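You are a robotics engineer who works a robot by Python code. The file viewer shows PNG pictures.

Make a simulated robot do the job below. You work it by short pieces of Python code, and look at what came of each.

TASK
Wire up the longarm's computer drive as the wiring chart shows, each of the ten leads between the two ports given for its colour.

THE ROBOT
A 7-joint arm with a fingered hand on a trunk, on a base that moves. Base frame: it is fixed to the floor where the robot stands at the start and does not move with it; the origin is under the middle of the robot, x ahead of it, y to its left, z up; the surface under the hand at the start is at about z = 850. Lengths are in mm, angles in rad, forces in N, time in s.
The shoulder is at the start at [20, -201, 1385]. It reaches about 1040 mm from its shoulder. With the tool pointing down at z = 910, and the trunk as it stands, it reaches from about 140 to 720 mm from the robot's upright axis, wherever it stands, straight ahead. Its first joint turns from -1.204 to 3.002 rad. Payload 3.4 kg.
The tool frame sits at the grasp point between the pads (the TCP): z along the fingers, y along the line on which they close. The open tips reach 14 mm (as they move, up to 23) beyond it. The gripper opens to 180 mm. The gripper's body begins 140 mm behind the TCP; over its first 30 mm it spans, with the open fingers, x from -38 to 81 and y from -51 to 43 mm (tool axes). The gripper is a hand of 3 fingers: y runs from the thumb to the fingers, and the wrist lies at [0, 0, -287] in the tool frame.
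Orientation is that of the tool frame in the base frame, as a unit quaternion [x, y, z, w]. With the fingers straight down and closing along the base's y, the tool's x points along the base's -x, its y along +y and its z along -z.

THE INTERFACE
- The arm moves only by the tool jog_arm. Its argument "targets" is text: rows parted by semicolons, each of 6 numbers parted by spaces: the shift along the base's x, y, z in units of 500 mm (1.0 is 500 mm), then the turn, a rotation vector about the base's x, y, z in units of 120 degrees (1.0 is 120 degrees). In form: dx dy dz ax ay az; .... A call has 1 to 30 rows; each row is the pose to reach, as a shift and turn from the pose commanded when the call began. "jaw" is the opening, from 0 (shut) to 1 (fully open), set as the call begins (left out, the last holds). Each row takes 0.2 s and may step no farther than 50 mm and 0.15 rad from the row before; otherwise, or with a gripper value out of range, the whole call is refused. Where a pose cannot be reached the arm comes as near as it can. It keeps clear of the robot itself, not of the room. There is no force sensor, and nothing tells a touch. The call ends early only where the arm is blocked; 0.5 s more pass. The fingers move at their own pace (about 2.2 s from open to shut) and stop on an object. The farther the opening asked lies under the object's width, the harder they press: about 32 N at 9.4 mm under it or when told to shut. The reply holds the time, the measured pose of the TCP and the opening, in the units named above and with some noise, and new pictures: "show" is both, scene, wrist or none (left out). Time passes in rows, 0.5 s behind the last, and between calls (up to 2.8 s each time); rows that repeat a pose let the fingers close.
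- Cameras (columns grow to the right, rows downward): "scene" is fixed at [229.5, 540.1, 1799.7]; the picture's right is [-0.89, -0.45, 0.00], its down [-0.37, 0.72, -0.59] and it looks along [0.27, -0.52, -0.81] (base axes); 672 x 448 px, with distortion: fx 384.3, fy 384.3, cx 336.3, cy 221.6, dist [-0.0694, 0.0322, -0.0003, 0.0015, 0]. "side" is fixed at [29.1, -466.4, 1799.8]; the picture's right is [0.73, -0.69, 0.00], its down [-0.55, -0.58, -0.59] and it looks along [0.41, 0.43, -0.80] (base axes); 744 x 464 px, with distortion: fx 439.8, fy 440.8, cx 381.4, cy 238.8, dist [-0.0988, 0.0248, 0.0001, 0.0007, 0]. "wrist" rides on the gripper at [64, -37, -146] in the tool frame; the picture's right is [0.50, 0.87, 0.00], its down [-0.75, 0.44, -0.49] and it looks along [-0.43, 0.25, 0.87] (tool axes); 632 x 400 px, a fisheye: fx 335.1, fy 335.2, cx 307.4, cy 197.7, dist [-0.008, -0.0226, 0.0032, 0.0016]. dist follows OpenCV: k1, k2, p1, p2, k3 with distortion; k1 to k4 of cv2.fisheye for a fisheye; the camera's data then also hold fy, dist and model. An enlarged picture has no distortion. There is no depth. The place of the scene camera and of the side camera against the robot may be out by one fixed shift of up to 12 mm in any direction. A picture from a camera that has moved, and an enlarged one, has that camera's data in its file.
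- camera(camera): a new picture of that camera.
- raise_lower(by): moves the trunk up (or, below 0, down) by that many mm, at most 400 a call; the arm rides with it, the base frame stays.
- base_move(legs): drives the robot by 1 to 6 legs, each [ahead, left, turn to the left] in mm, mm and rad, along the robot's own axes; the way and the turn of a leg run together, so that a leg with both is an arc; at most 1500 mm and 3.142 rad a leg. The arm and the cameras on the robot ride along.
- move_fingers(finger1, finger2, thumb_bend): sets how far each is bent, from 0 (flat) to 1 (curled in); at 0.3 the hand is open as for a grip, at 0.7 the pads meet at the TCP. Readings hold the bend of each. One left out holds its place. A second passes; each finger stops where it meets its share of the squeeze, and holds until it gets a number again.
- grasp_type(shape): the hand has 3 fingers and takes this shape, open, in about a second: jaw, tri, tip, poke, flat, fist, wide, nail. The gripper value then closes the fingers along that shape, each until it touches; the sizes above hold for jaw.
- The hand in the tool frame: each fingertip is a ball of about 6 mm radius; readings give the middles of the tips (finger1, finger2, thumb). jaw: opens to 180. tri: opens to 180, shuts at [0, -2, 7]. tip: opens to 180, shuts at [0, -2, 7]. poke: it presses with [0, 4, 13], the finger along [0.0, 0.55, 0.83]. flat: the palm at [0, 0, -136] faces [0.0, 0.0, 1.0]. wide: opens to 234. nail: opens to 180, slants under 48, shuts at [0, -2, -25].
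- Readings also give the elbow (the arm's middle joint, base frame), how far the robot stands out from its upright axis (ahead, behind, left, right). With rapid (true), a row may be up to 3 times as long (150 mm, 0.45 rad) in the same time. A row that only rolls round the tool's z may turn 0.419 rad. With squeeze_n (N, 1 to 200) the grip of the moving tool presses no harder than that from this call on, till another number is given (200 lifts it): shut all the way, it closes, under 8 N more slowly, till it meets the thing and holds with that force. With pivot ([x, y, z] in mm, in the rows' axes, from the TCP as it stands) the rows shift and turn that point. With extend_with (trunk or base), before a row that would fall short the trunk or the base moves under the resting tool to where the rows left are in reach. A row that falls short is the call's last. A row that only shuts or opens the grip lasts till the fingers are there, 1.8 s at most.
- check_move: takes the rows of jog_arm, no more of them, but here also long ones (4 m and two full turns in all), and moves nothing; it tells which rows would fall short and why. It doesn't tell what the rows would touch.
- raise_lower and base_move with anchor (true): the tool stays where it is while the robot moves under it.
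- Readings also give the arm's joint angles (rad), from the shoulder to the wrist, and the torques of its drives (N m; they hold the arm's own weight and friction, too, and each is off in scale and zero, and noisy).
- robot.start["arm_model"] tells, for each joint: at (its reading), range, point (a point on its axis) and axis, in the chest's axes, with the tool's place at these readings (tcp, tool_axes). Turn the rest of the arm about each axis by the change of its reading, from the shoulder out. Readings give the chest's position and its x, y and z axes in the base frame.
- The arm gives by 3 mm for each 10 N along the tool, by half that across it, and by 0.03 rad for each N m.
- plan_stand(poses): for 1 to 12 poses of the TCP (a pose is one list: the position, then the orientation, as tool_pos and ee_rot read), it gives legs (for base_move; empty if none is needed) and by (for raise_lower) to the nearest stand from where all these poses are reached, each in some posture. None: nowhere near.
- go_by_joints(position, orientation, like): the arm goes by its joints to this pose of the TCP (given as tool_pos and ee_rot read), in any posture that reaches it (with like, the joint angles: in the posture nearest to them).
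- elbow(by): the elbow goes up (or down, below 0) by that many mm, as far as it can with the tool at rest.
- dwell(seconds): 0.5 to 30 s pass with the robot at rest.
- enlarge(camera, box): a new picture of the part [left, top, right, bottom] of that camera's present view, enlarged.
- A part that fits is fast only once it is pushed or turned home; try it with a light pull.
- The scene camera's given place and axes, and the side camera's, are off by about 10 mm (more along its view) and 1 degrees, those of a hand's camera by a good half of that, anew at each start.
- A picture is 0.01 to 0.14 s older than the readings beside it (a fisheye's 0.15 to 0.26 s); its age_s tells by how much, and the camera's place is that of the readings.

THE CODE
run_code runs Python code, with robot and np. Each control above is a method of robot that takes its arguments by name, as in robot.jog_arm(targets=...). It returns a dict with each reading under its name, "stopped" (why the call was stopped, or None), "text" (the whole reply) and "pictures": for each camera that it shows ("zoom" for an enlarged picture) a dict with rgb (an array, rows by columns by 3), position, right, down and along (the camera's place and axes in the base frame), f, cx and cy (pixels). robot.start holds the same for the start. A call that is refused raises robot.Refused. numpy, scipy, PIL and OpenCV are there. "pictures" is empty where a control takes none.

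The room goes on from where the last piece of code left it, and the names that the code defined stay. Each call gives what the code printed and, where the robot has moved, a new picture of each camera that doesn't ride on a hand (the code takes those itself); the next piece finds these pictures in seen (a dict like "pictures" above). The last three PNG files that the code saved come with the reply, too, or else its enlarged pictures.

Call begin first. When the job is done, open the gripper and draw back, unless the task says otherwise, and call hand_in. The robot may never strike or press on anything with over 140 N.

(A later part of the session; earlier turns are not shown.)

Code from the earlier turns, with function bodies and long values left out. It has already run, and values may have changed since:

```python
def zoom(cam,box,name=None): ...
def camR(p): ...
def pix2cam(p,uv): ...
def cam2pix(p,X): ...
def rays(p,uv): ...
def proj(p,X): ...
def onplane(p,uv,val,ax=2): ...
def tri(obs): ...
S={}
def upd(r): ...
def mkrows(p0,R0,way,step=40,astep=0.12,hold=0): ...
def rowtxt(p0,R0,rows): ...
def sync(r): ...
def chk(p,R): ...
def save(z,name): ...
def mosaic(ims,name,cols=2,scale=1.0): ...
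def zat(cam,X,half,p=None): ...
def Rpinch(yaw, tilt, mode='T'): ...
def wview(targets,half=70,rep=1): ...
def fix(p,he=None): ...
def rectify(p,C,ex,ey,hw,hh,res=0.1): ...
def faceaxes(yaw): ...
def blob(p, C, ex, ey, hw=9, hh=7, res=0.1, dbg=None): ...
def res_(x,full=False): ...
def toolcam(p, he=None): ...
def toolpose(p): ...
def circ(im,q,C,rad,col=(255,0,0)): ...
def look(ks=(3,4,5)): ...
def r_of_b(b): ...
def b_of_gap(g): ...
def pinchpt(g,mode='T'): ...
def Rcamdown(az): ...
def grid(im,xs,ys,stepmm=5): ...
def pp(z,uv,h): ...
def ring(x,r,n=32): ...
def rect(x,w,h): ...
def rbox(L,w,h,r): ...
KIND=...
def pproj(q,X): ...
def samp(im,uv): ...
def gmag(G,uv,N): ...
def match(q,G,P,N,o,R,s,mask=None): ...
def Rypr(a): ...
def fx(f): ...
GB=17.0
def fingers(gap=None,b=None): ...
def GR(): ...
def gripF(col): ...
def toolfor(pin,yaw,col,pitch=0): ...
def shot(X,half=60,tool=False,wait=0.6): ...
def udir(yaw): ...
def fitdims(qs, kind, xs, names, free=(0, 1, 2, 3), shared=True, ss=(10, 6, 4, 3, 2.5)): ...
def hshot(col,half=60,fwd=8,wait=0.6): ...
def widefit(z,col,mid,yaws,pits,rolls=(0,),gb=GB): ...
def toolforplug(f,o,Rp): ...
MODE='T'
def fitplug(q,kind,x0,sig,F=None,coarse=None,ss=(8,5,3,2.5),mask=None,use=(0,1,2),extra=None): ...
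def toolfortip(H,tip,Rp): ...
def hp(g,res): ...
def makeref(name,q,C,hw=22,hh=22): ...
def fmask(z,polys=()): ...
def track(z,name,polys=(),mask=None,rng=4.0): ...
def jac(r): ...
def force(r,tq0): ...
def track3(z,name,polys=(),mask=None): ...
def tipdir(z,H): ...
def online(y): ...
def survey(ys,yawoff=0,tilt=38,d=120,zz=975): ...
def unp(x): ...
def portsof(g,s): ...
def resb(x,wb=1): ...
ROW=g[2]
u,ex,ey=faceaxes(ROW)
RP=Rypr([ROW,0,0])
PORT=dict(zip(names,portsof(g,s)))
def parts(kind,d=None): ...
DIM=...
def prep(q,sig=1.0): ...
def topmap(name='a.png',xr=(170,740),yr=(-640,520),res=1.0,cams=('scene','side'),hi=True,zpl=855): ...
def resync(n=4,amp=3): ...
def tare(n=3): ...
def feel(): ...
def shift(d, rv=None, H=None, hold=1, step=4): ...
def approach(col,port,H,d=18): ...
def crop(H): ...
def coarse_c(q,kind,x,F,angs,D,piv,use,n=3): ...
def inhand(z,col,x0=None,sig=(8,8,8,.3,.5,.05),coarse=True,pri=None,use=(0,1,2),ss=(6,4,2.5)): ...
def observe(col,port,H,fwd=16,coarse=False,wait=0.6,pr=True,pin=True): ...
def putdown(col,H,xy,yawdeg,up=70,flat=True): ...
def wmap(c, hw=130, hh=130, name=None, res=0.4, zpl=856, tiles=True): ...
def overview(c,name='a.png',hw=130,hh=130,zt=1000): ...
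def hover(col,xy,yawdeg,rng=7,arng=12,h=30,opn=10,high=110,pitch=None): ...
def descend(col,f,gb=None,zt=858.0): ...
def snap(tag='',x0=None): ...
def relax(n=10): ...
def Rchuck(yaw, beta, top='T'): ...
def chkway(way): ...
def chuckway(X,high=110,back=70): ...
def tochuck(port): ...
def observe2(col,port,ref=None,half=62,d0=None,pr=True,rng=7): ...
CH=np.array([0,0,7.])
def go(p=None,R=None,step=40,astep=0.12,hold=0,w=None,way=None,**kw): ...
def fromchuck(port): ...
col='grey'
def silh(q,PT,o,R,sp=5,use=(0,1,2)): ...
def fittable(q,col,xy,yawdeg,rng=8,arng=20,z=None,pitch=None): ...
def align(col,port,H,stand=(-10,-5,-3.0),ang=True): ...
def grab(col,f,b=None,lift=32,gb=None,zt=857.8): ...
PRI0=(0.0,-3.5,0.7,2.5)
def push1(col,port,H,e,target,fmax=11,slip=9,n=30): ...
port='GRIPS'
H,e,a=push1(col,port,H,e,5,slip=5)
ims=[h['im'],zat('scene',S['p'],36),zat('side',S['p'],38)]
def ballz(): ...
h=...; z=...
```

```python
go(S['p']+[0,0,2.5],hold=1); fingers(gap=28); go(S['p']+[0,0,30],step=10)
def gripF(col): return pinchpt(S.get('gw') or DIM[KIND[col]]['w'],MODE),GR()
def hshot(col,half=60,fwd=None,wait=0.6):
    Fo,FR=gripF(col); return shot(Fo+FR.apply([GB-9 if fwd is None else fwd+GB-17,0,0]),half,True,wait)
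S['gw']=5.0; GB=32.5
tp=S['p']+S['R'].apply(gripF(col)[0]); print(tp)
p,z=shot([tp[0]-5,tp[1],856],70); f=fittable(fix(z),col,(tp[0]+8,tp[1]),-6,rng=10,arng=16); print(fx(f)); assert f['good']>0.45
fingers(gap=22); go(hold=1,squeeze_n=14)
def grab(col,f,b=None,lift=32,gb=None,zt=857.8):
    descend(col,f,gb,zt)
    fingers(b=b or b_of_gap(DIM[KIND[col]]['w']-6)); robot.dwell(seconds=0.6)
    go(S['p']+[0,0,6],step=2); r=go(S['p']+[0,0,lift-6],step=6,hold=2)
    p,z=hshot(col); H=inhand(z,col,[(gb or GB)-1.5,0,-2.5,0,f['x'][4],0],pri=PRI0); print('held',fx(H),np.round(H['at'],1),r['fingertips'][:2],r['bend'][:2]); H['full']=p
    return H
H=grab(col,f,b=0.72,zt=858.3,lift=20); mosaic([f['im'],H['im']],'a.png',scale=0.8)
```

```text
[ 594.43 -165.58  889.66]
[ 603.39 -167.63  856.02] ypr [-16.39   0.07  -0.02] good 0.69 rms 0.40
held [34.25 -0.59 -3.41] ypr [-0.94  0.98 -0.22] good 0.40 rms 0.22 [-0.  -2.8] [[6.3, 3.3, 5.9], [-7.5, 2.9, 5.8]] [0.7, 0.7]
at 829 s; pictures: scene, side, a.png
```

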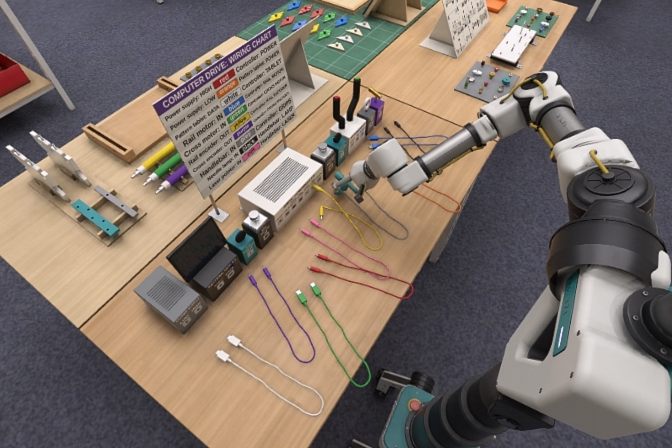

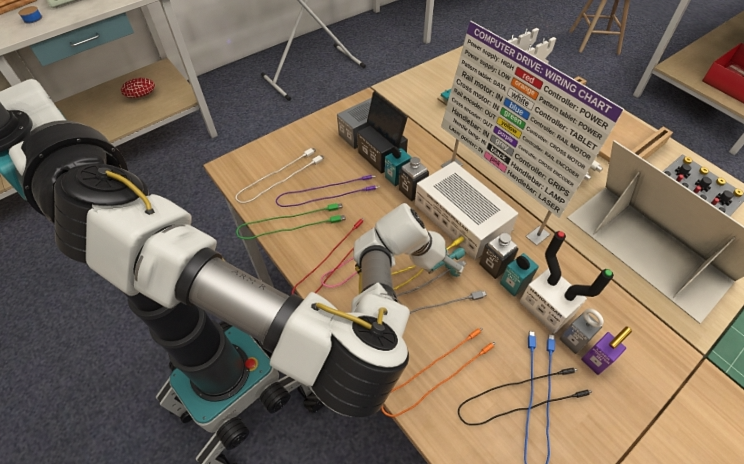

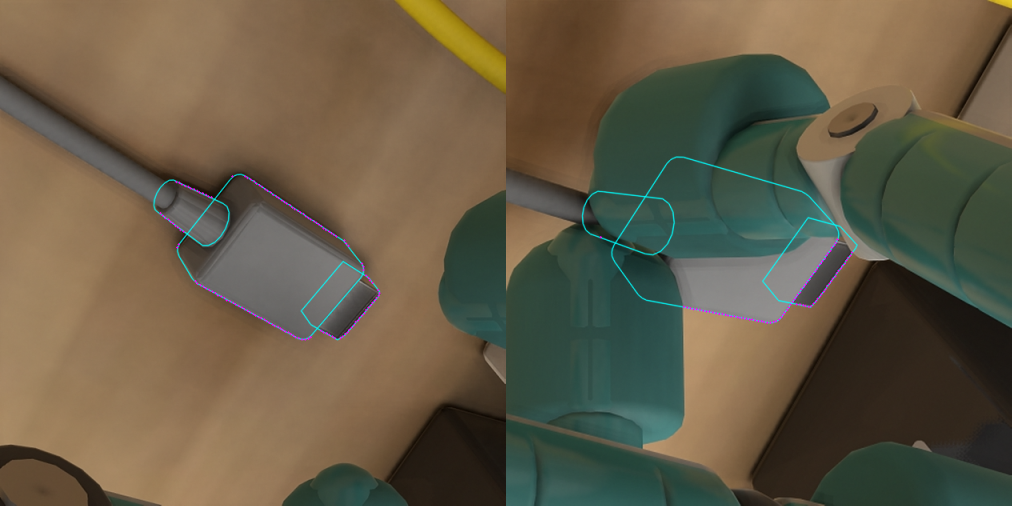

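```python
PRI0=(0.0,-2.5,0.4,0.7)
port='GRIPS'; go(S['p']+[0,0,12]); P,R=approach(col,port,H); go(P,R,step=12,astep=0.08,hold=1); tare(2)
H,e,a=align(col,port,H); tare(3); save(H['im'],'b.png')
assert H['good']>0.25 and np.hypot(e[1],e[2])<1.2
H,e,a=push1(col,port,H,e,6,fmax=12,slip=11)
```

```text
e [-16.23  -0.69  -1.42] ang [-1.8  1.9 -0.6] hand 35.7 [ 0.1 -2.6] [-2.6  3.1] g 0.34 ncc 0.81 F [ 1.5  0.  -1.3]
e [-11.7    1.3    1.44] ang [ 1.4 -2.2 -0.1] hand 34.1 [ 0.1 -2.7] [-1.3  0.9] g 0.40 ncc 0.82 F [ 0.8  0.1 -1.1]
e [-5.44 -0.24  0.35] ang [ 0.2 -0.  -0.3] hand 34.0 [ 0.1 -2.6] [-1.2  0.8] g 0.40 ncc 0.81 F [ 1.5 -0.  -1.2]
e [-2.41 -0.1  -0.38] ang [-0.   0.2 -0.2] hand 34.0 [ 0.1 -2.6] [-1.3  1. ] g 0.40 ncc 0.80 F [-0.1 -0.1  0.6]
e [-2.13 -0.15  0.39] ang [ 0.3 -0.1 -0.2] hand 34.0 [ 0.1 -2.6] [-1.1  0.7] g 0.40 ncc 0.80 F [-1.2 -0.   1.5]
e [-0.55  0.34 -0.13] ang [ 0.3 -0.1 -0.4] hand 34.0 [ 0.1 -2.6] [-1.1  0.7] g 0.40 ncc 0.80 F [-0.7 -0.1  0.9]
e [ 0.25  0.11 -0.61] ang [-0.   1.2 -0.6] hand 34.3 [ 0.2 -2.7] [-1.4  2. ] g 0.36 ncc 0.79 F [ 1.2  0.2 -0.7]
e [ 1.28 -0.21 -1.16] ang [-0.1  1.9 -0.9] hand 34.6 [ 0.2 -2.7] [-1.5  2.7] g 0.37 ncc 0.79 F [ 1.1 -0.3  0.6]
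e [ 1.85 -0.22 -1.22] ang [-0.7  1.4 -1. ] hand 34.2 [ 0.2 -2.7] [-2.   2.1] g 0.37 ncc 0.80 F [ 0.6 -0.1  2.1]
e [ 2.11 -0.17 -1.13] ang [-0.9  1.5 -0.7] hand 33.7 [ 0.2 -2.7] [-2.2  2.3] g 0.35 ncc 0.80 F [ 2. -0.  1.]
e [ 2.22 -0.05 -0.98] ang [-0.2  1.4 -1.1] hand 33.1 [ 0.3 -2.7] [-1.5  2.2] g 0.36 ncc 0.78 F [ 2.4 -0.2  1.2]
e [ 2.24 -0.   -0.86] ang [ 0.1  0.3 -1.9] hand 32.0 [ 0.4 -2.7] [-1.3  0.9] g 0.37 ncc 0.80 F [ 2.7 -0.3  2.1]
e [ 1.87  0.34 -0.24] ang [ 0.7 -0.6 -1.9] hand 31.0 [ 0.5 -2.7] [-0.7  0.2] g 0.36 ncc 0.79 F [ 4.3 -0.2  1.4]
e [13.08 -3.66 -6.34] ang [-4.2  6.5 -2.3] hand 39.9 [-0.  -2.6] [-5.6  7.2] g 0.30 ncc 0.77 F [ 3.8 -0.6  1.2]
[[3.8, -0.3, 5.0], [-8.2, -0.5, 5.6]]
at 848 s; pictures: scene, side, b.png, a.png
```

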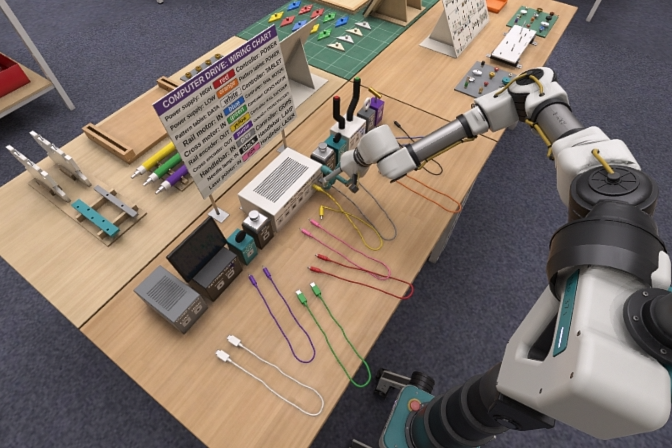

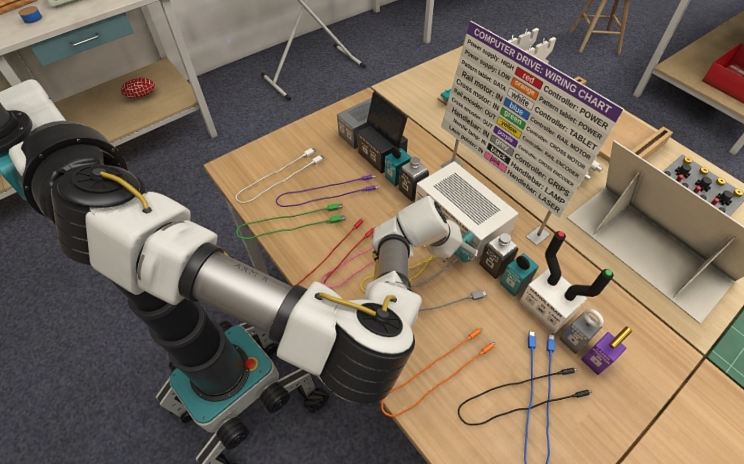

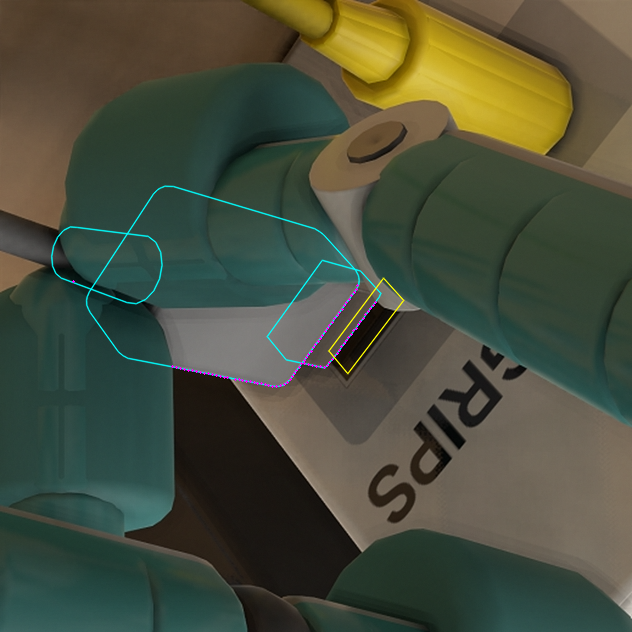

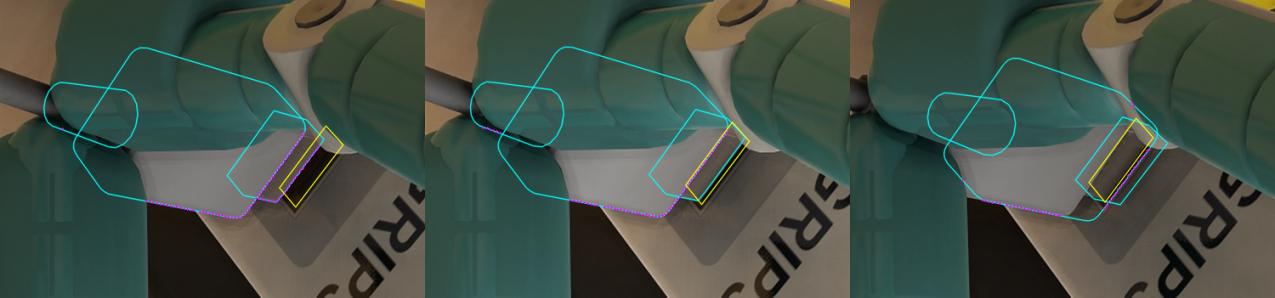

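```python
S['depth']=1.8; ims=[]
for i in range(10):
    f=observe2(col,port,rng=1.2); ims.append(f['im'][130:480,100:600]); print('    ',S['last']['fingertips'][:2])
    if f['F'][0]>12 or f['depth']>5.5 or f['pin'][0]>-22: break
    shift([1.2,0,0])
mosaic(ims[::max(1,len(ims)//5)][:5]+ims[-1:],'a.png',cols=3,scale=0.85)
```

```text
gap 7.4 ang [ 2.8 -5.2] hand at [-28.3   0.1   2. ] g 0.28 ncc 0.79 F [ 3.4 -0.6  1.2] w 54.2
     [[3.8, -0.3, 5.0], [-8.2, -0.5, 5.6]]
gap 7.5 ang [ 3.3 -4.9] hand at [-28.   -0.2   1.9] g 0.32 ncc 0.79 F [ 4.  -0.9  1.5] w 54.4
     [[3.8, -0.3, 5.0], [-8.6, -1.0, 6.0]]
gap 7.5 ang [ 4.  -7.8] hand at [-27.1   0.2   1.3] g 0.29 ncc 0.79 F [ 5.6 -1.   1.5] w 54.8
     [[3.8, -1.4, 5.0], [-8.0, -2.3, 6.1]]
gap 7.4 ang [ 4.2 -8. ] hand at [-26.6   0.3   1.6] g 0.30 ncc 0.78 F [ 5.3 -1.   2.3] w 55.4
     [[3.1, -3.2, 3.9], [-8.0, -2.3, 6.1]]
gap 8.0 ang [-3.1  2.1] hand at [-25.2   0.3   1. ] g 0.15 ncc 0.79 F [ 7.  -1.   2.2] w 55.8
     [[3.1, -3.2, 3.9], [-8.9, -2.4, 6.5]]
gap 7.4 ang [-3.1  1.4] hand at [-24.4   0.4   0.6] g 0.15 ncc 0.80 F [ 8.6 -0.8  1.3] w 55.8
     [[3.4, -4.2, 4.3], [-8.9, -2.4, 6.5]]
gap 6.7 ang [-1.1 -3.3] hand at [-23.3  -0.9   1.3] g 0.15 ncc 0.74 F [4.8 0.8 2.5] w 53.2
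     [[-1.6, -2.7, 1.8], [-10.2, -4.3, 6.2]]
gap 7.7 ang [ 3.  -3.4] hand at [-17.9   0.1   2. ] g 0.06 ncc 0.74 F [-0.3 -0.1  0.4] w 47.7
     [[-5.2, 5.7, 3.3], [-1.4, -5.9, 3.2]]
at 859 s; pictures: scene, side, a.png
```

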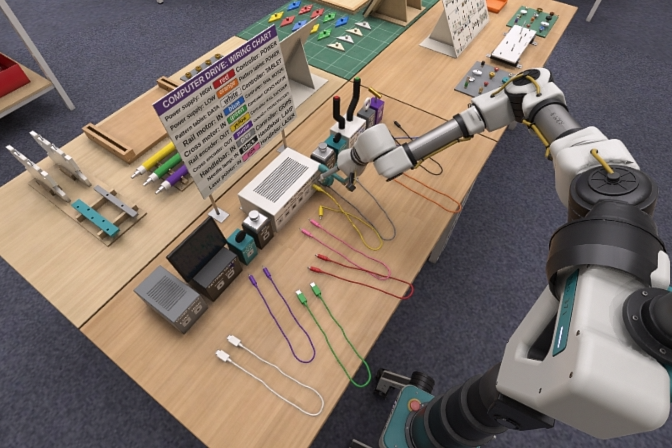

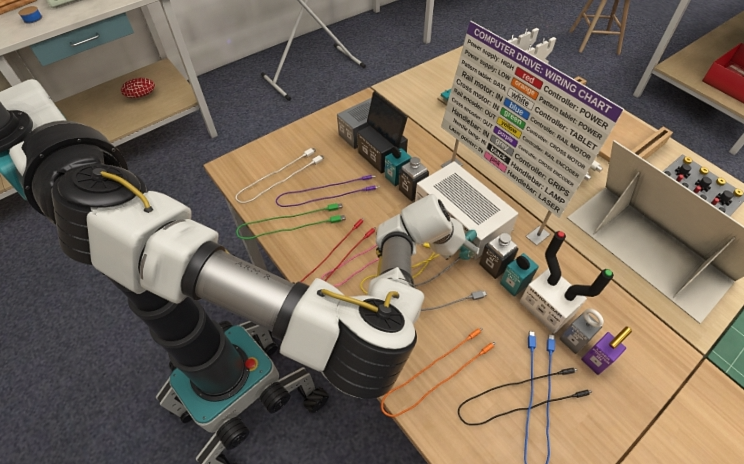

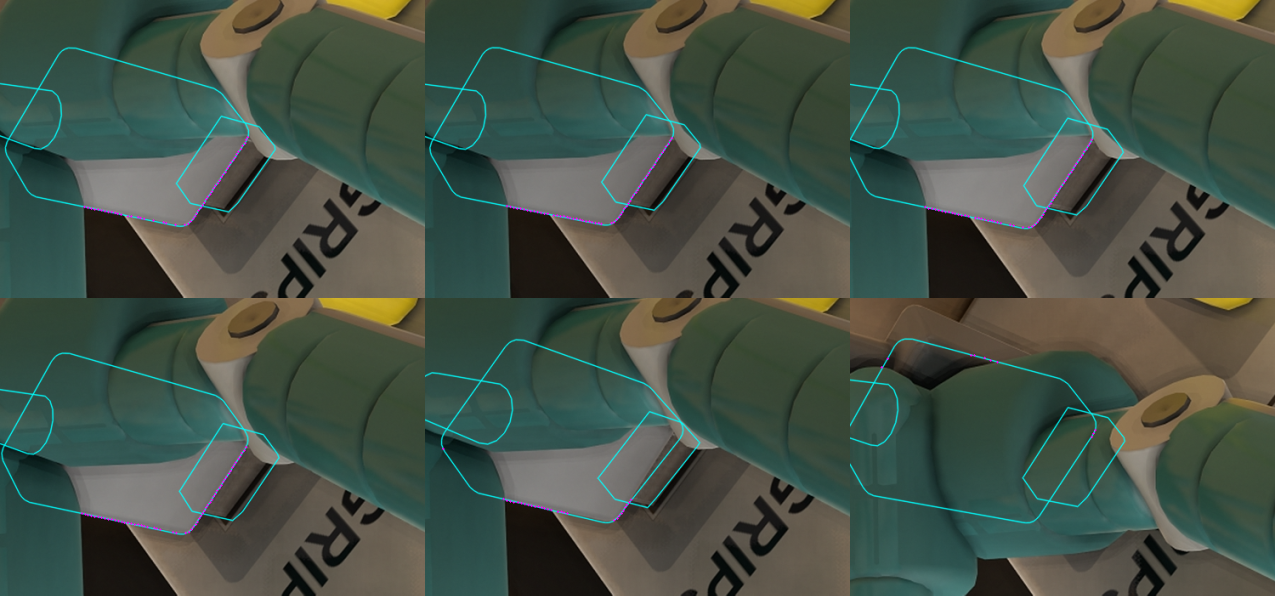

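```python
p=robot.camera(camera='wrist')['pictures']['wrist']
mosaic([p,zat('scene',PORT[port]-25*u,36),zat('side',PORT[port]-25*u,38)],'a.png',cols=2,scale=0.9)
```

```text
at 862 s; pictures: a.png
```

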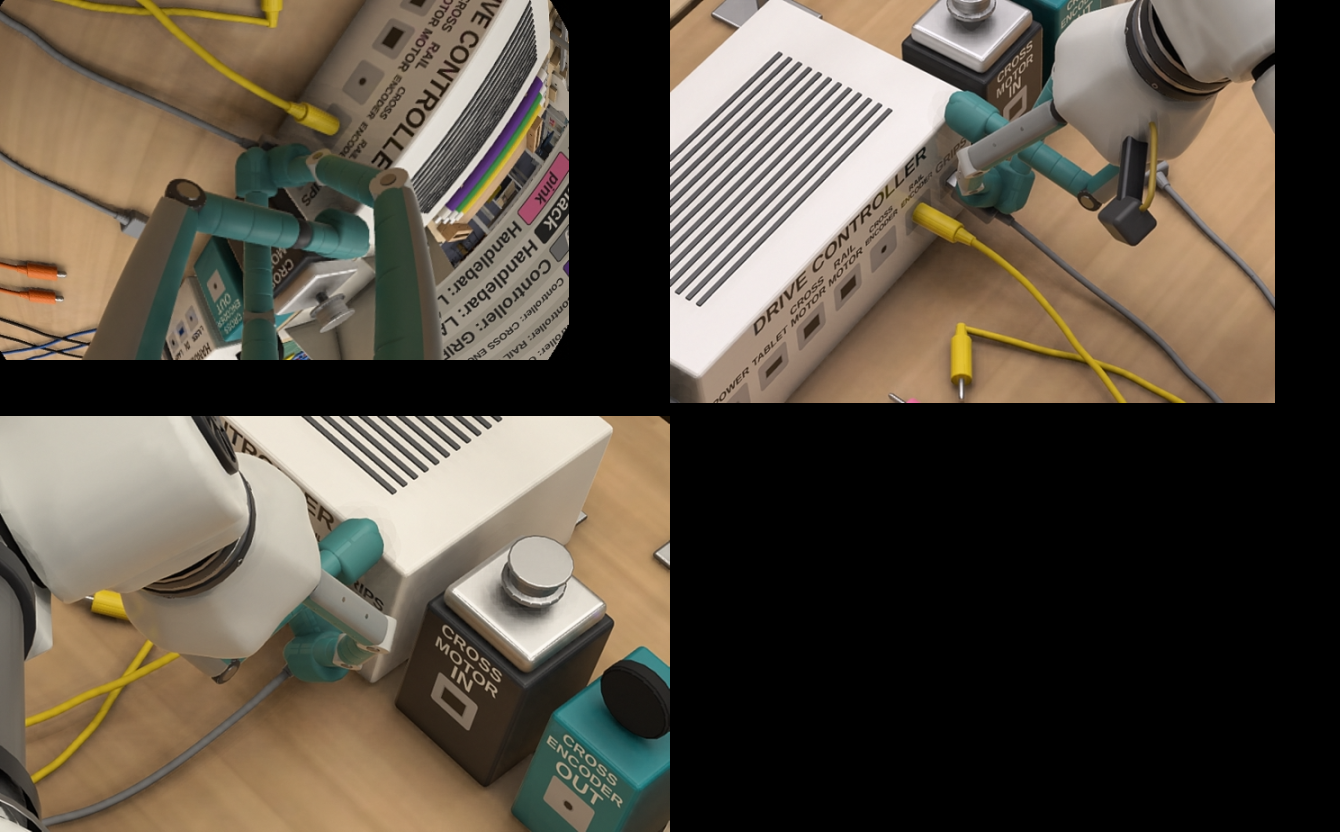

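```python
fingers(gap=24)
shift([-30,0,25])
print(S['last']['text'])
```

```text
time: 868.4
tool_pos: [589.4, -149.7, 921.2]
ee_rot: [0.709, 0.653, 0.179, 0.197]
width: 49.8
shape: fingers
bend: [0.63, 0.63, 1.0]
fingertips: [[19.0, 10.3, 7.1], [-18.5, 10.8, 7.1], [0.2, 52.5, -38.1]]
joint angles: [1.155, 1.286, -1.733, 1.97, 0.648, -0.826, 1.192]
joint torques: [13.41, 9.08, 9.37, 0.89, -0.98, 0.02, 0.02]
elbow: [145.4, -302.2, 1308.1]
joints allow a turn about the tool's z of: [1.92, -4.363]
trunk travel left (down, up): [-473.0, 69.0]
robot x, y, heading: [-1.4, 262.1, 0.006]
stands out: [623.0, 272.0, 258.0, 643.0]
chest position: [3.5, 253.1, 1368.0]
chest axes: [[1.0, 0.0012, -0.0043], [-0.0012, 1.0, 0.0057], [0.0043, -0.0057, 1.0]]
at 868 s; pictures: scene, side
```

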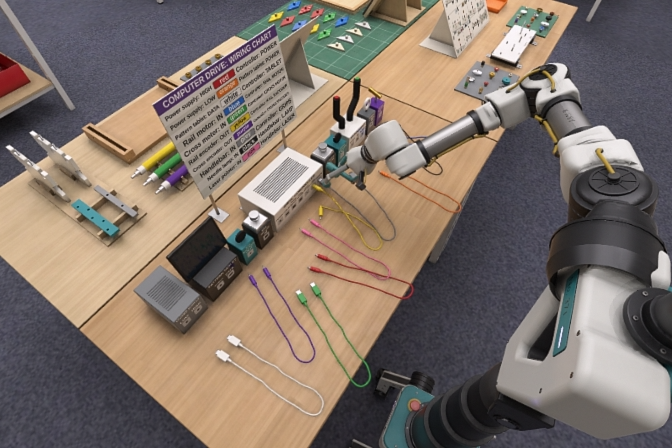

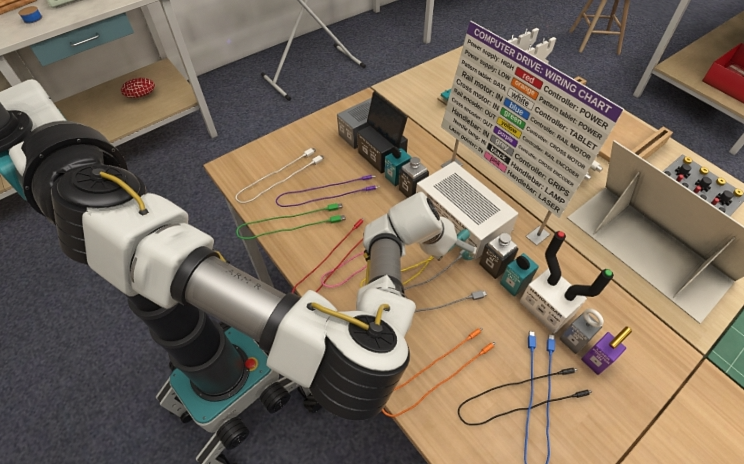

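```python
im=overview([600,-130],'a.png',hw=150,hh=110)
```

```text
at 873 s; pictures: scene, side, a.png
```

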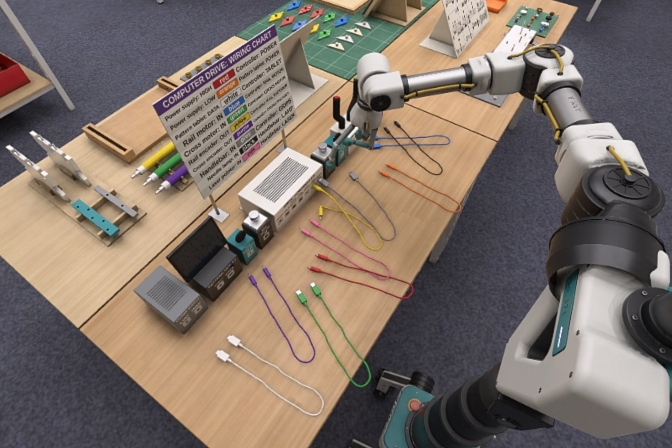

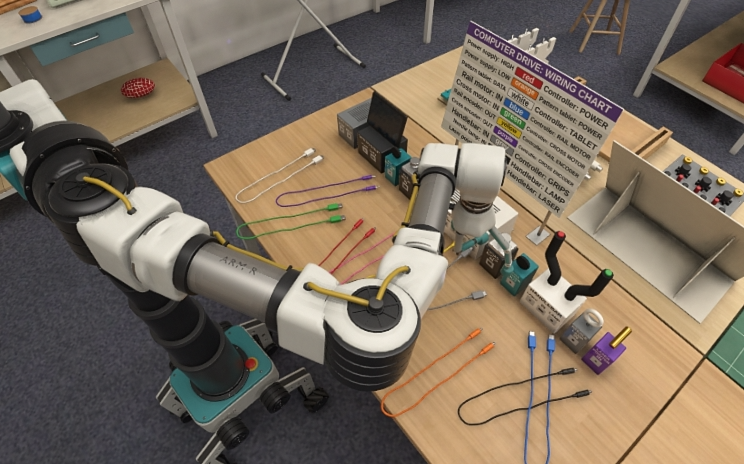

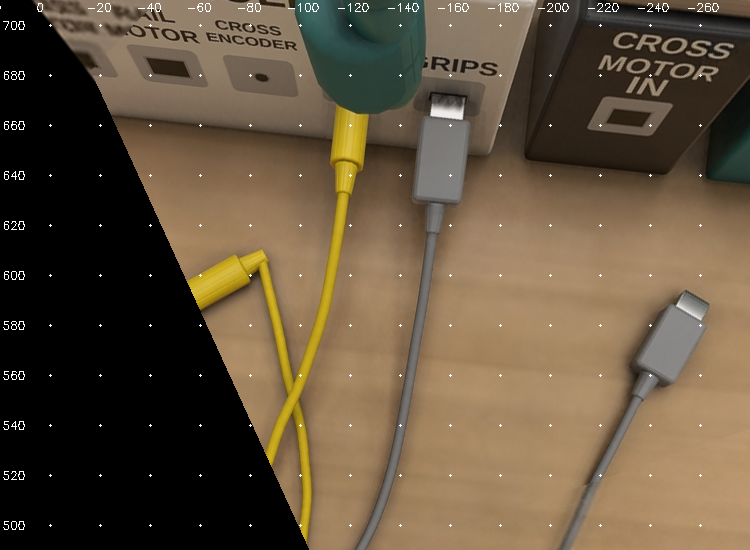

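```python
z1=zat('wrist',PORT['GRIPS']-14*u,45)
z2=zat('scene',PORT['GRIPS']-14*u,22)
mosaic([z1,z2],'a.png',cols=2)
S['depth']=2
f=observe2('grey','GRIPS',CH,half=45,rng=4)
save(f['im'],'b.png'); print(f['depth'])
```

```text
gap 8.5 ang [ -0.6 -11.7] hand at [-93.  -58.1 102.3] g 0.69 ncc 0.88 F [-0.9  0.8  3.1] w 72.1
0.5663031551891837
at 873 s; pictures: scene, side, a.png, b.png
```

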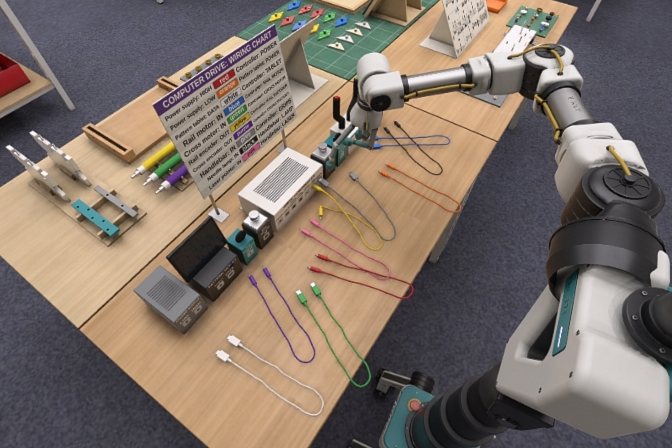

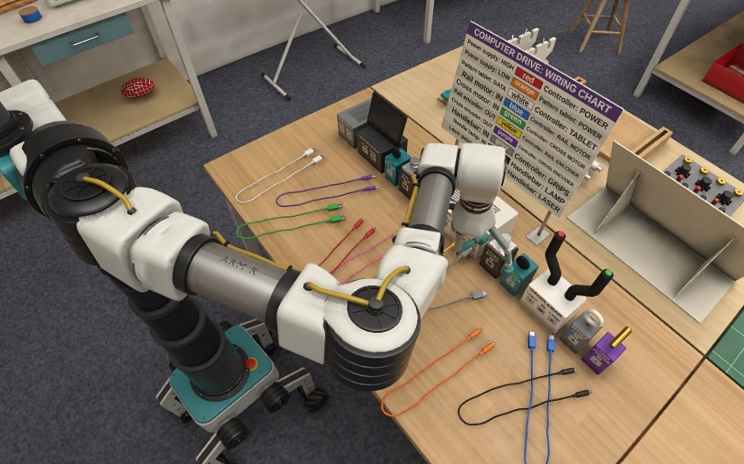

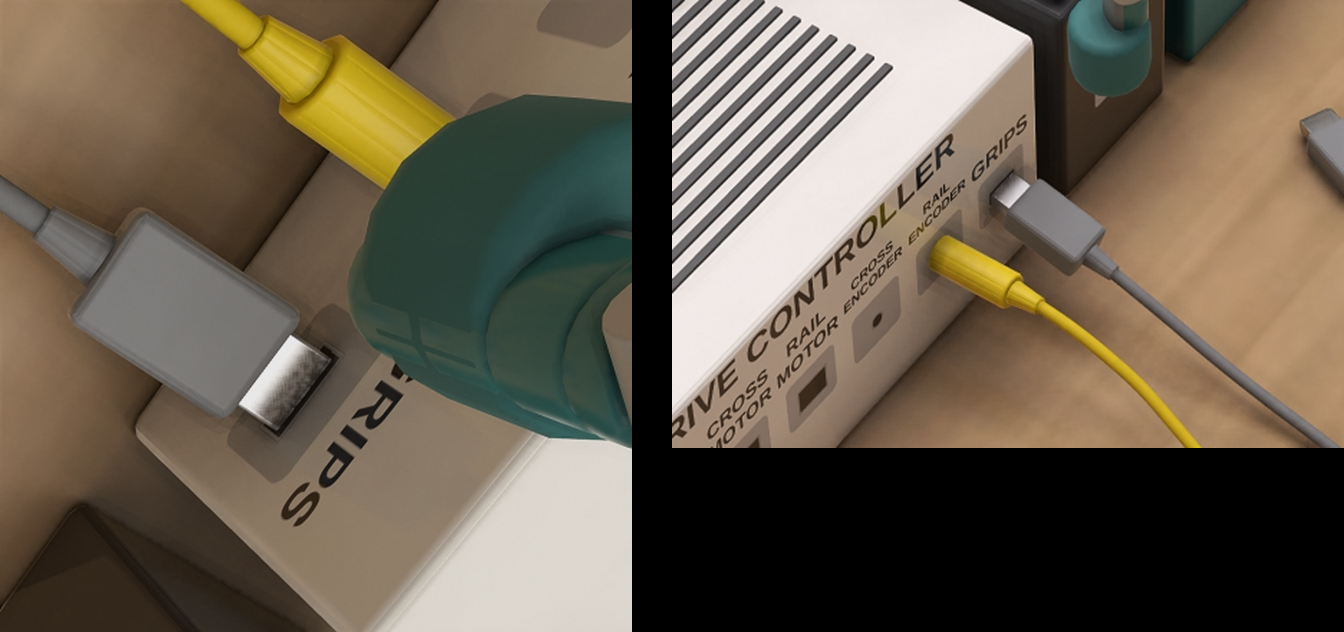

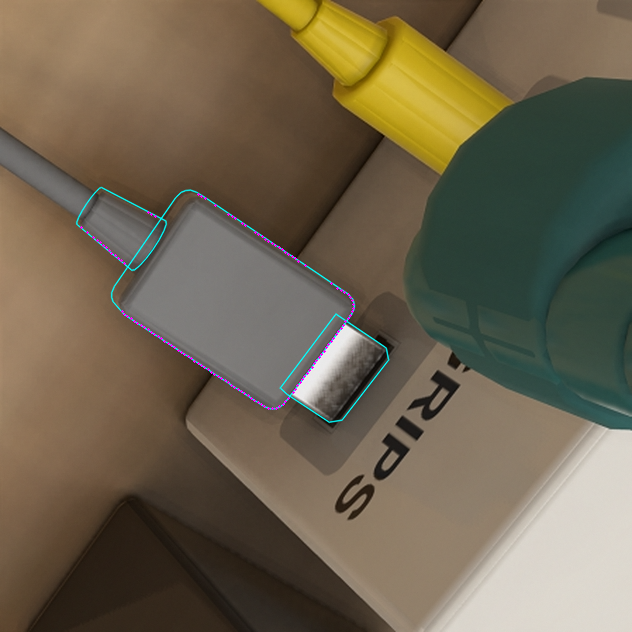

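```python
def hang(col,port,x0=None,half=62,ref=CH,pr=True,coarse=False):
    # plug with its tip in the socket mouth: depth, yaw, pitch
    k=KIND[col]; l=DIM[k]['l']; p,z=shot(PORT[port]-16*u+[0,0,0],half); q=fix(z)
    x0=np.array(S.get('hx') if x0 is None else x0,float)
    polys=silh(q,parts(k),PORT[port]+RP.apply(x0[:3]),RP*Rypr(x0[3:]))[3]
    X,sc,vis=track3(z,port,polys); F=(X,RP)
    def ex_(x,o,R):
        d=Rypr(x[3:]).apply([1,0,0]); m=x[:3]-d*x[0]/d[0]; return [m[1]/0.15,m[2]/0.15]
    st=[x0]
    if coarse:
        D=np.array([[a,0,0] for a in np.arange(-4,4.1,0.5)])
        st+=coarse_c(q,k,x0,F,[np.radians([a,b,0]) for a in np.arange(-8,9,2) for b in np.arange(-10,11,2.5)],D,l,(0,2),n=3)
    fs=[fitplug(q,k,x,[10,10,10,.3,.3,.03],F=F,use=(0,2),ss=(6,4,2.5),extra=ex_) for x in st]; f=max(fs,key=lambda f:f['good'])
    S['hx']=f['x']; tp,tR=toolpose(z); f['F']=feel(); f['z']=z; f['X']=X
    f['depth']=(f['x'][:3]+Rypr(f['x'][3:]).apply([l,0,0]))[0]; f['ang']=np.degrees(f['x'][3:]); S['depth']=f['depth']
    f['tips']=np.array([f['R'].inv().apply(tp+tR.apply(t)-f['o']) for t in S['last']['fingertips']])
    if pr: print('depth %.1f'%f['depth'],'ang',np.round(f['ang'],1),'tips',np.round(f['tips'],1).tolist(),'g %.2f ncc %.2f'%(f['good'],sc),'F',np.round(f['F'],1))
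    return f
f=hang('grey','GRIPS',[-7.5,0,-1.5,0,np.radians(-11),0],half=45,coarse=True); save(f['im'],'a.png'); print(f['x'],f['X'],f['o'])
for b in (10,15,20,27,35):
    BETA=np.radians(b); print(b,chkway(chuckway(PORT['GRIPS'])))
BETA=np.radians(20)
```

```text
depth 1.7 ang [ -0.3 -16.4   1.3] tips [[-19.8, 18.4, 118.6], [-18.6, -129.0, 121.6], [-0.5, -54.7, 161.6]] g 0.89 ncc 0.89 F [-0.8  0.8  3. ]
[-6.94 -0.06 -2.05 -0.01 -0.29  0.02] [ 651.77 -156.02  890.01] [ 644.86 -155.34  887.97]
10 every row is in reach
15 every row is in reach
20 every row is in reach
27 every row is in reach
35 every row is in reach
at 874 s; pictures: scene, side, a.png
```

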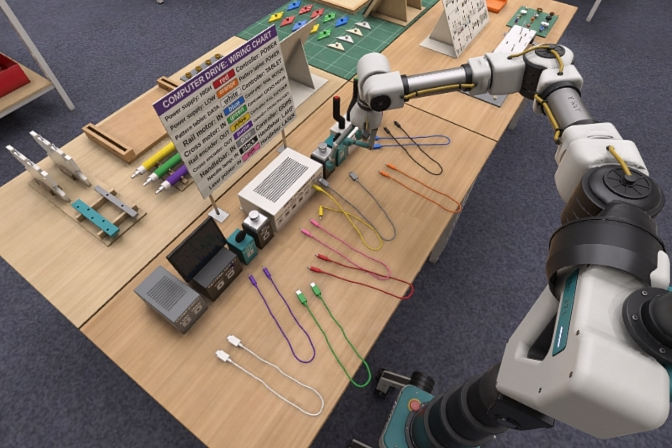

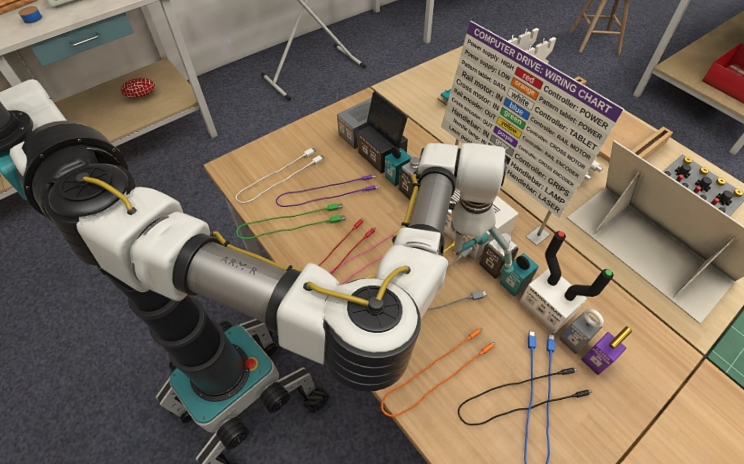

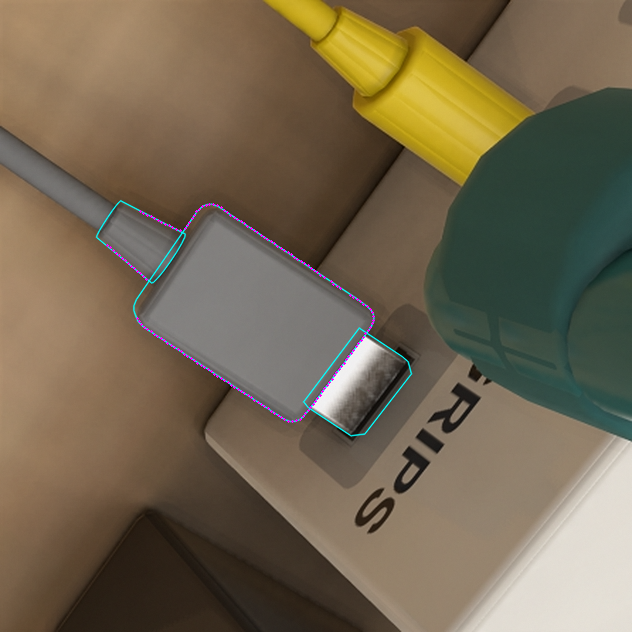

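```python
upd(robot.move_fingers(thumb_bend=0.5)); upd(robot.dwell(seconds=0.8))
upd(robot.move_fingers(finger1=0.65,finger2=0.65,thumb_bend=0.58))
col,port='grey','GRIPS'
tochuck(port)
RK=Rchuck(ROW,BETA,'T')
def mid(): return np.mean(S['last']['fingertips'][:2],0)
def kgo(d,R=None,m=None,**kw):
    R=R or RK; m=mid() if m is None else m
    return go(PORT[port]+RP.apply(d)-R.apply(m),R,**kw)
kgo([-48,0,25],step=20,hold=1); print(resync()); tare()
f=hang(col,port,coarse=True); save(f['im'],'a.png'); print(S['last']['text'])
```

```text
[ 0.87  1.   -0.27]
depth 2.3 ang [ -1.3 -19.6   1.4] tips [[-29.5, -13.2, 39.2], [-29.1, 16.3, 38.6], [-1.2, 2.3, 74.1]] g 0.40 ncc 0.98 F [ 0.3  0.  -0. ]
time: 891.9
tool_pos: [601.7, -151.2, 926.4]
ee_rot: [-0.547, 0.612, -0.424, 0.383]
width: 32.2
shape: fingers
bend: [0.65, 0.65, 0.57]
fingertips: [[14.8, 9.3, 7.3], [-14.7, 9.0, 8.2], [0.1, -35.9, 6.8]]
joint angles: [0.93, 1.232, -1.925, 1.714, -0.836, -0.867, -0.698]
joint torques: [11.5, 13.1, 6.89, 0.86, -0.21, -0.54, 0.03]
elbow: [138.7, -293.1, 1274.0]
trunk travel left (down, up): [-481.0, 62.0]
robot x, y, heading: [-1.5, 262.1, 0.006]
stands out: [630.0, 272.0, 258.0, 635.0]
chest position: [3.3, 253.4, 1375.2]
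chest axes: [[1.0, 0.0012, -0.0038], [-0.0011, 1.0, 0.0057], [0.0038, -0.0057, 1.0]]
at 892 s; pictures: scene, side, a.png
```

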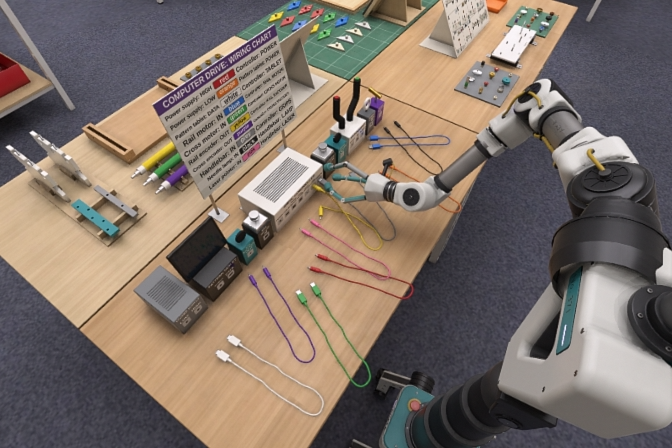

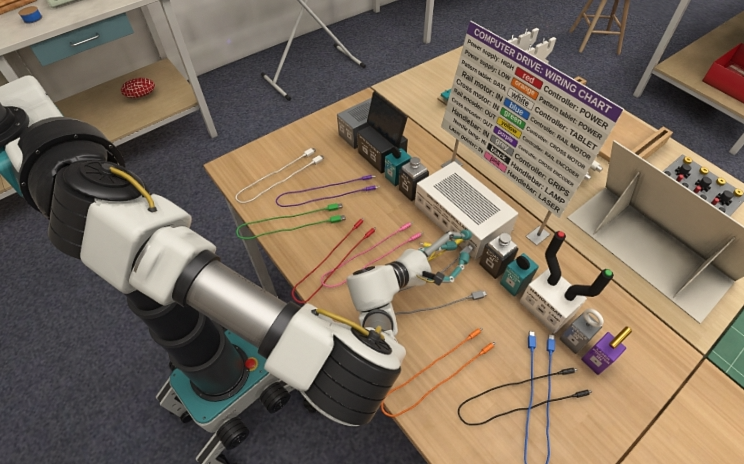

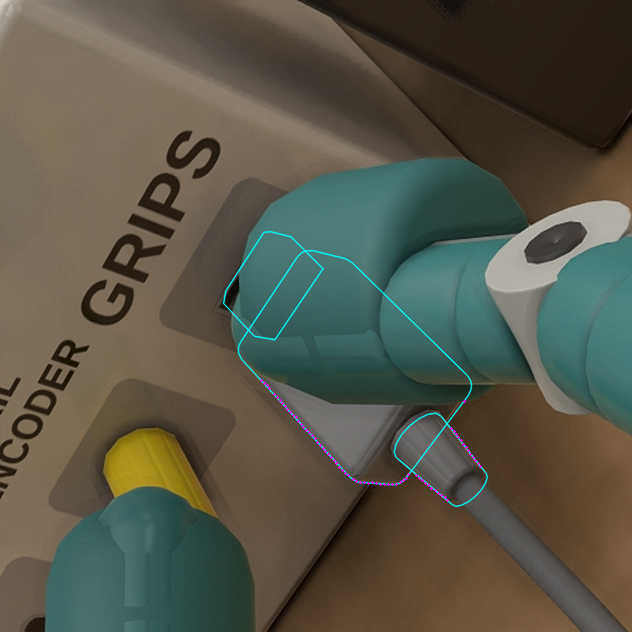

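```python
S['hx']=np.array([-6.94,-0.06,-2.05,-0.01,-0.29,0.02]); ims=[]
shift([2,-1.0,-24],step=8); f=hang(col,port); ims.append(f['im'])
m=f['tips'][:2].mean(0); shift([0,-m[1],-10]); f=hang(col,port); ims.append(f['im'])
mosaic(ims,'a.png')
```

```text
depth 1.4 ang [  0.4 -15.6   0.7] tips [[-36.4, -13.5, 13.4], [-35.2, 16.0, 12.8], [-10.1, 1.4, 50.1]] g 0.65 ncc 0.97 F [ 0.1 -0.1 -0.2]
depth 1.5 ang [  0.2 -16.    0.5] tips [[-39.6, -15.6, 3.5], [-38.5, 13.9, 3.1], [-13.2, -0.9, 40.2]] g 0.84 ncc 0.96 F [-0.8 -0.6 -0.3]
at 895 s; pictures: scene, side, a.png
```

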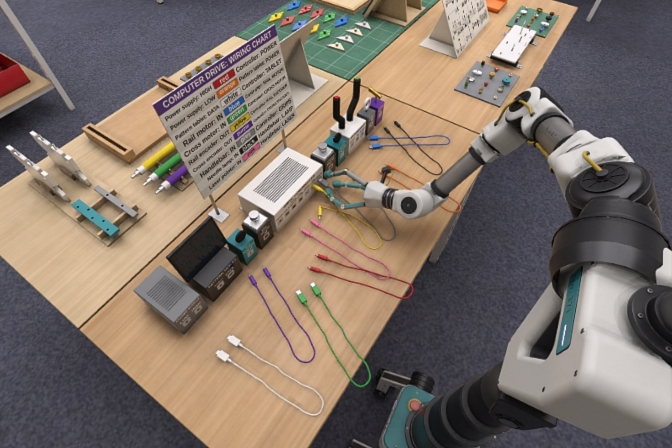

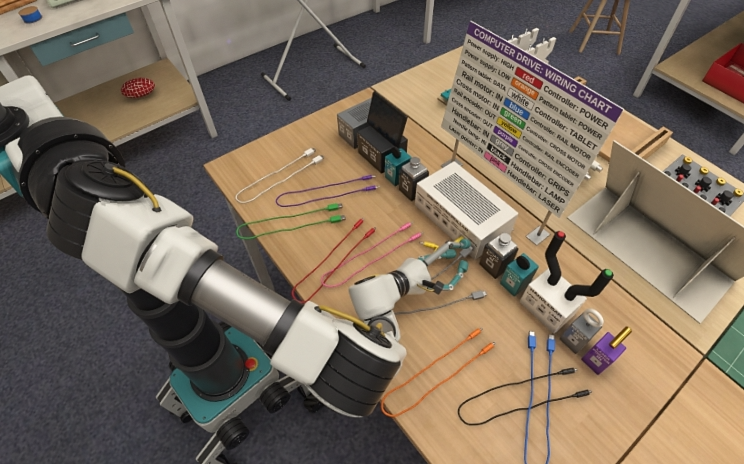

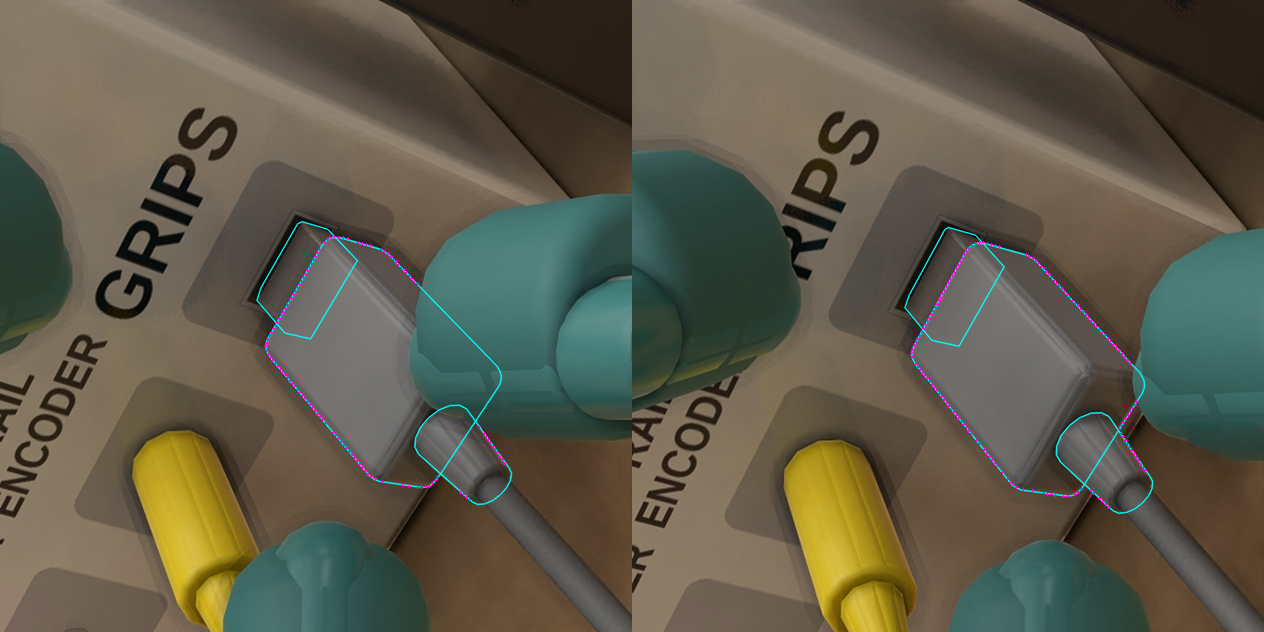

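```python
def tom(f,tgt,gain=1.0):
    d=np.array(tgt)-f['tips'][:2].mean(0); return shift(gain*RP.inv().apply(f['R'].apply(d)))
ims=[]
tom(f,[-38,0,-10.5]); f=hang(col,port); ims.append(f['im'])
upd(robot.move_fingers(finger1=0.685,finger2=0.685)); f=hang(col,port); ims.append(f['im']); print(S['last']['fingertips'])
mosaic(ims,'a.png')
```

```text
depth 1.6 ang [  0.3 -15.9   0.5] tips [[-38.2, -14.0, -9.9], [-37.3, 15.2, -8.7], [-11.9, 0.6, 26.8]] g 0.84 ncc 0.93 F [-0.1 -0.6 -0.9]
depth 1.6 ang [  0.3 -15.8   0.5] tips [[-36.8, -7.5, -7.1], [-36.4, 10.3, -7.0], [-12.0, 0.6, 26.9]] g 0.85 ncc 0.93 F [ 1.7 -0.6 -0.6]
[[8.2, 6.2, 6.8], [-9.6, 5.8, 6.9], [0.1, -35.9, 6.8]]
at 899 s; pictures: scene, side, a.png
```

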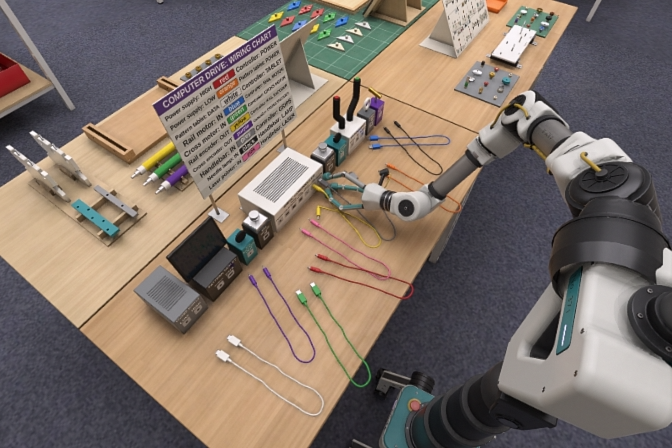

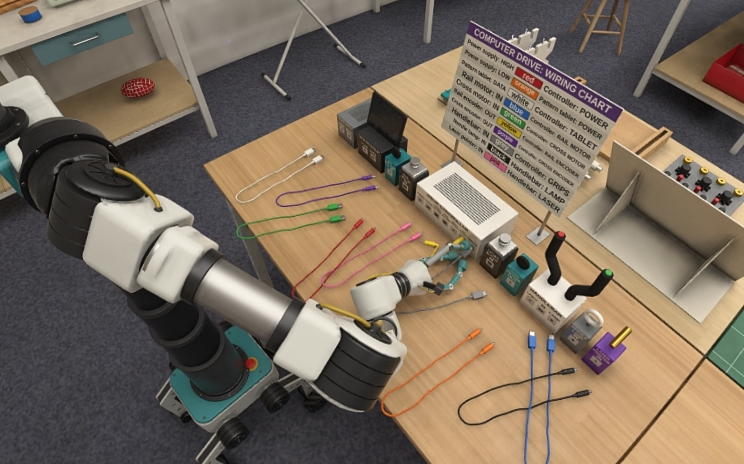

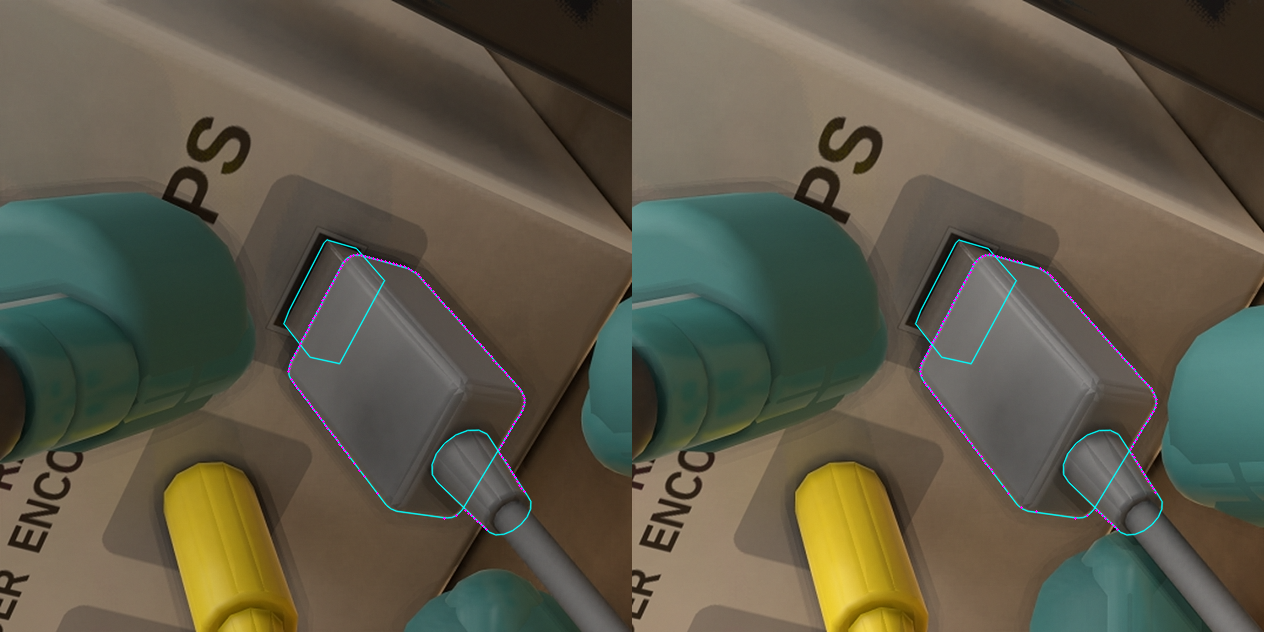

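```python
ims=[]
upd(robot.move_fingers(finger1=0.67,finger2=0.67)); shift([0,-0.8,0]); upd(robot.move_fingers(finger1=0.692,finger2=0.692)); f=hang(col,port); print(S['last']['fingertips'])
tom(f,[-35.3,0,-6]); f=hang(col,port); ims.append(f['im'])
for i in range(3):
    m=f['tips'][:2].mean(0); tom(f,[-35.0,0,m[2]+2.2]); f=hang(col,port); ims.append(f['im'])
mosaic(ims,'a.png',scale=0.8)
```

```text
depth 1.7 ang [  0.6 -16.1   0.4] tips [[-35.7, -8.1, -5.1], [-35.7, 8.2, -5.6], [-12.1, -0.2, 27.0]] g 0.73 ncc 0.95 F [ 0.9 -0.9 -0.5]
[[8.2, 3.9, 6.9], [-8.1, 4.4, 7.0], [0.1, -35.9, 6.8]]
depth 1.5 ang [  0.6 -15.4   0.2] tips [[-35.4, -8.2, -6.3], [-35.4, 8.1, -6.8], [-12.1, -0.3, 26.1]] g 0.87 ncc 0.95 F [ 1.2 -0.7 -0.7]
depth 1.5 ang [  1.5 -13.5   0.2] tips [[-34.3, -7.8, -5.6], [-34.1, 8.5, -6.2], [-12.0, -0.2, 27.4]] g 0.80 ncc 0.93 F [ 0.7 -0.5 -0.1]
depth 1.7 ang [  1.7 -11.8   0. ] tips [[-35.6, -8.1, -4.8], [-35.3, 8.2, -5.3], [-14.3, -0.6, 29.0]] g 0.82 ncc 0.95 F [-0.1 -0.6 -0. ]
depth 1.8 ang [ 1.8 -8.9  0.3] tips [[-34.7, -8.3, -4.7], [-34.3, 8.0, -5.3], [-15.1, -0.7, 30.0]] g 0.76 ncc 0.93 F [ 0.4 -0.5 -0.1]
at 907 s; pictures: scene, side, a.png
```

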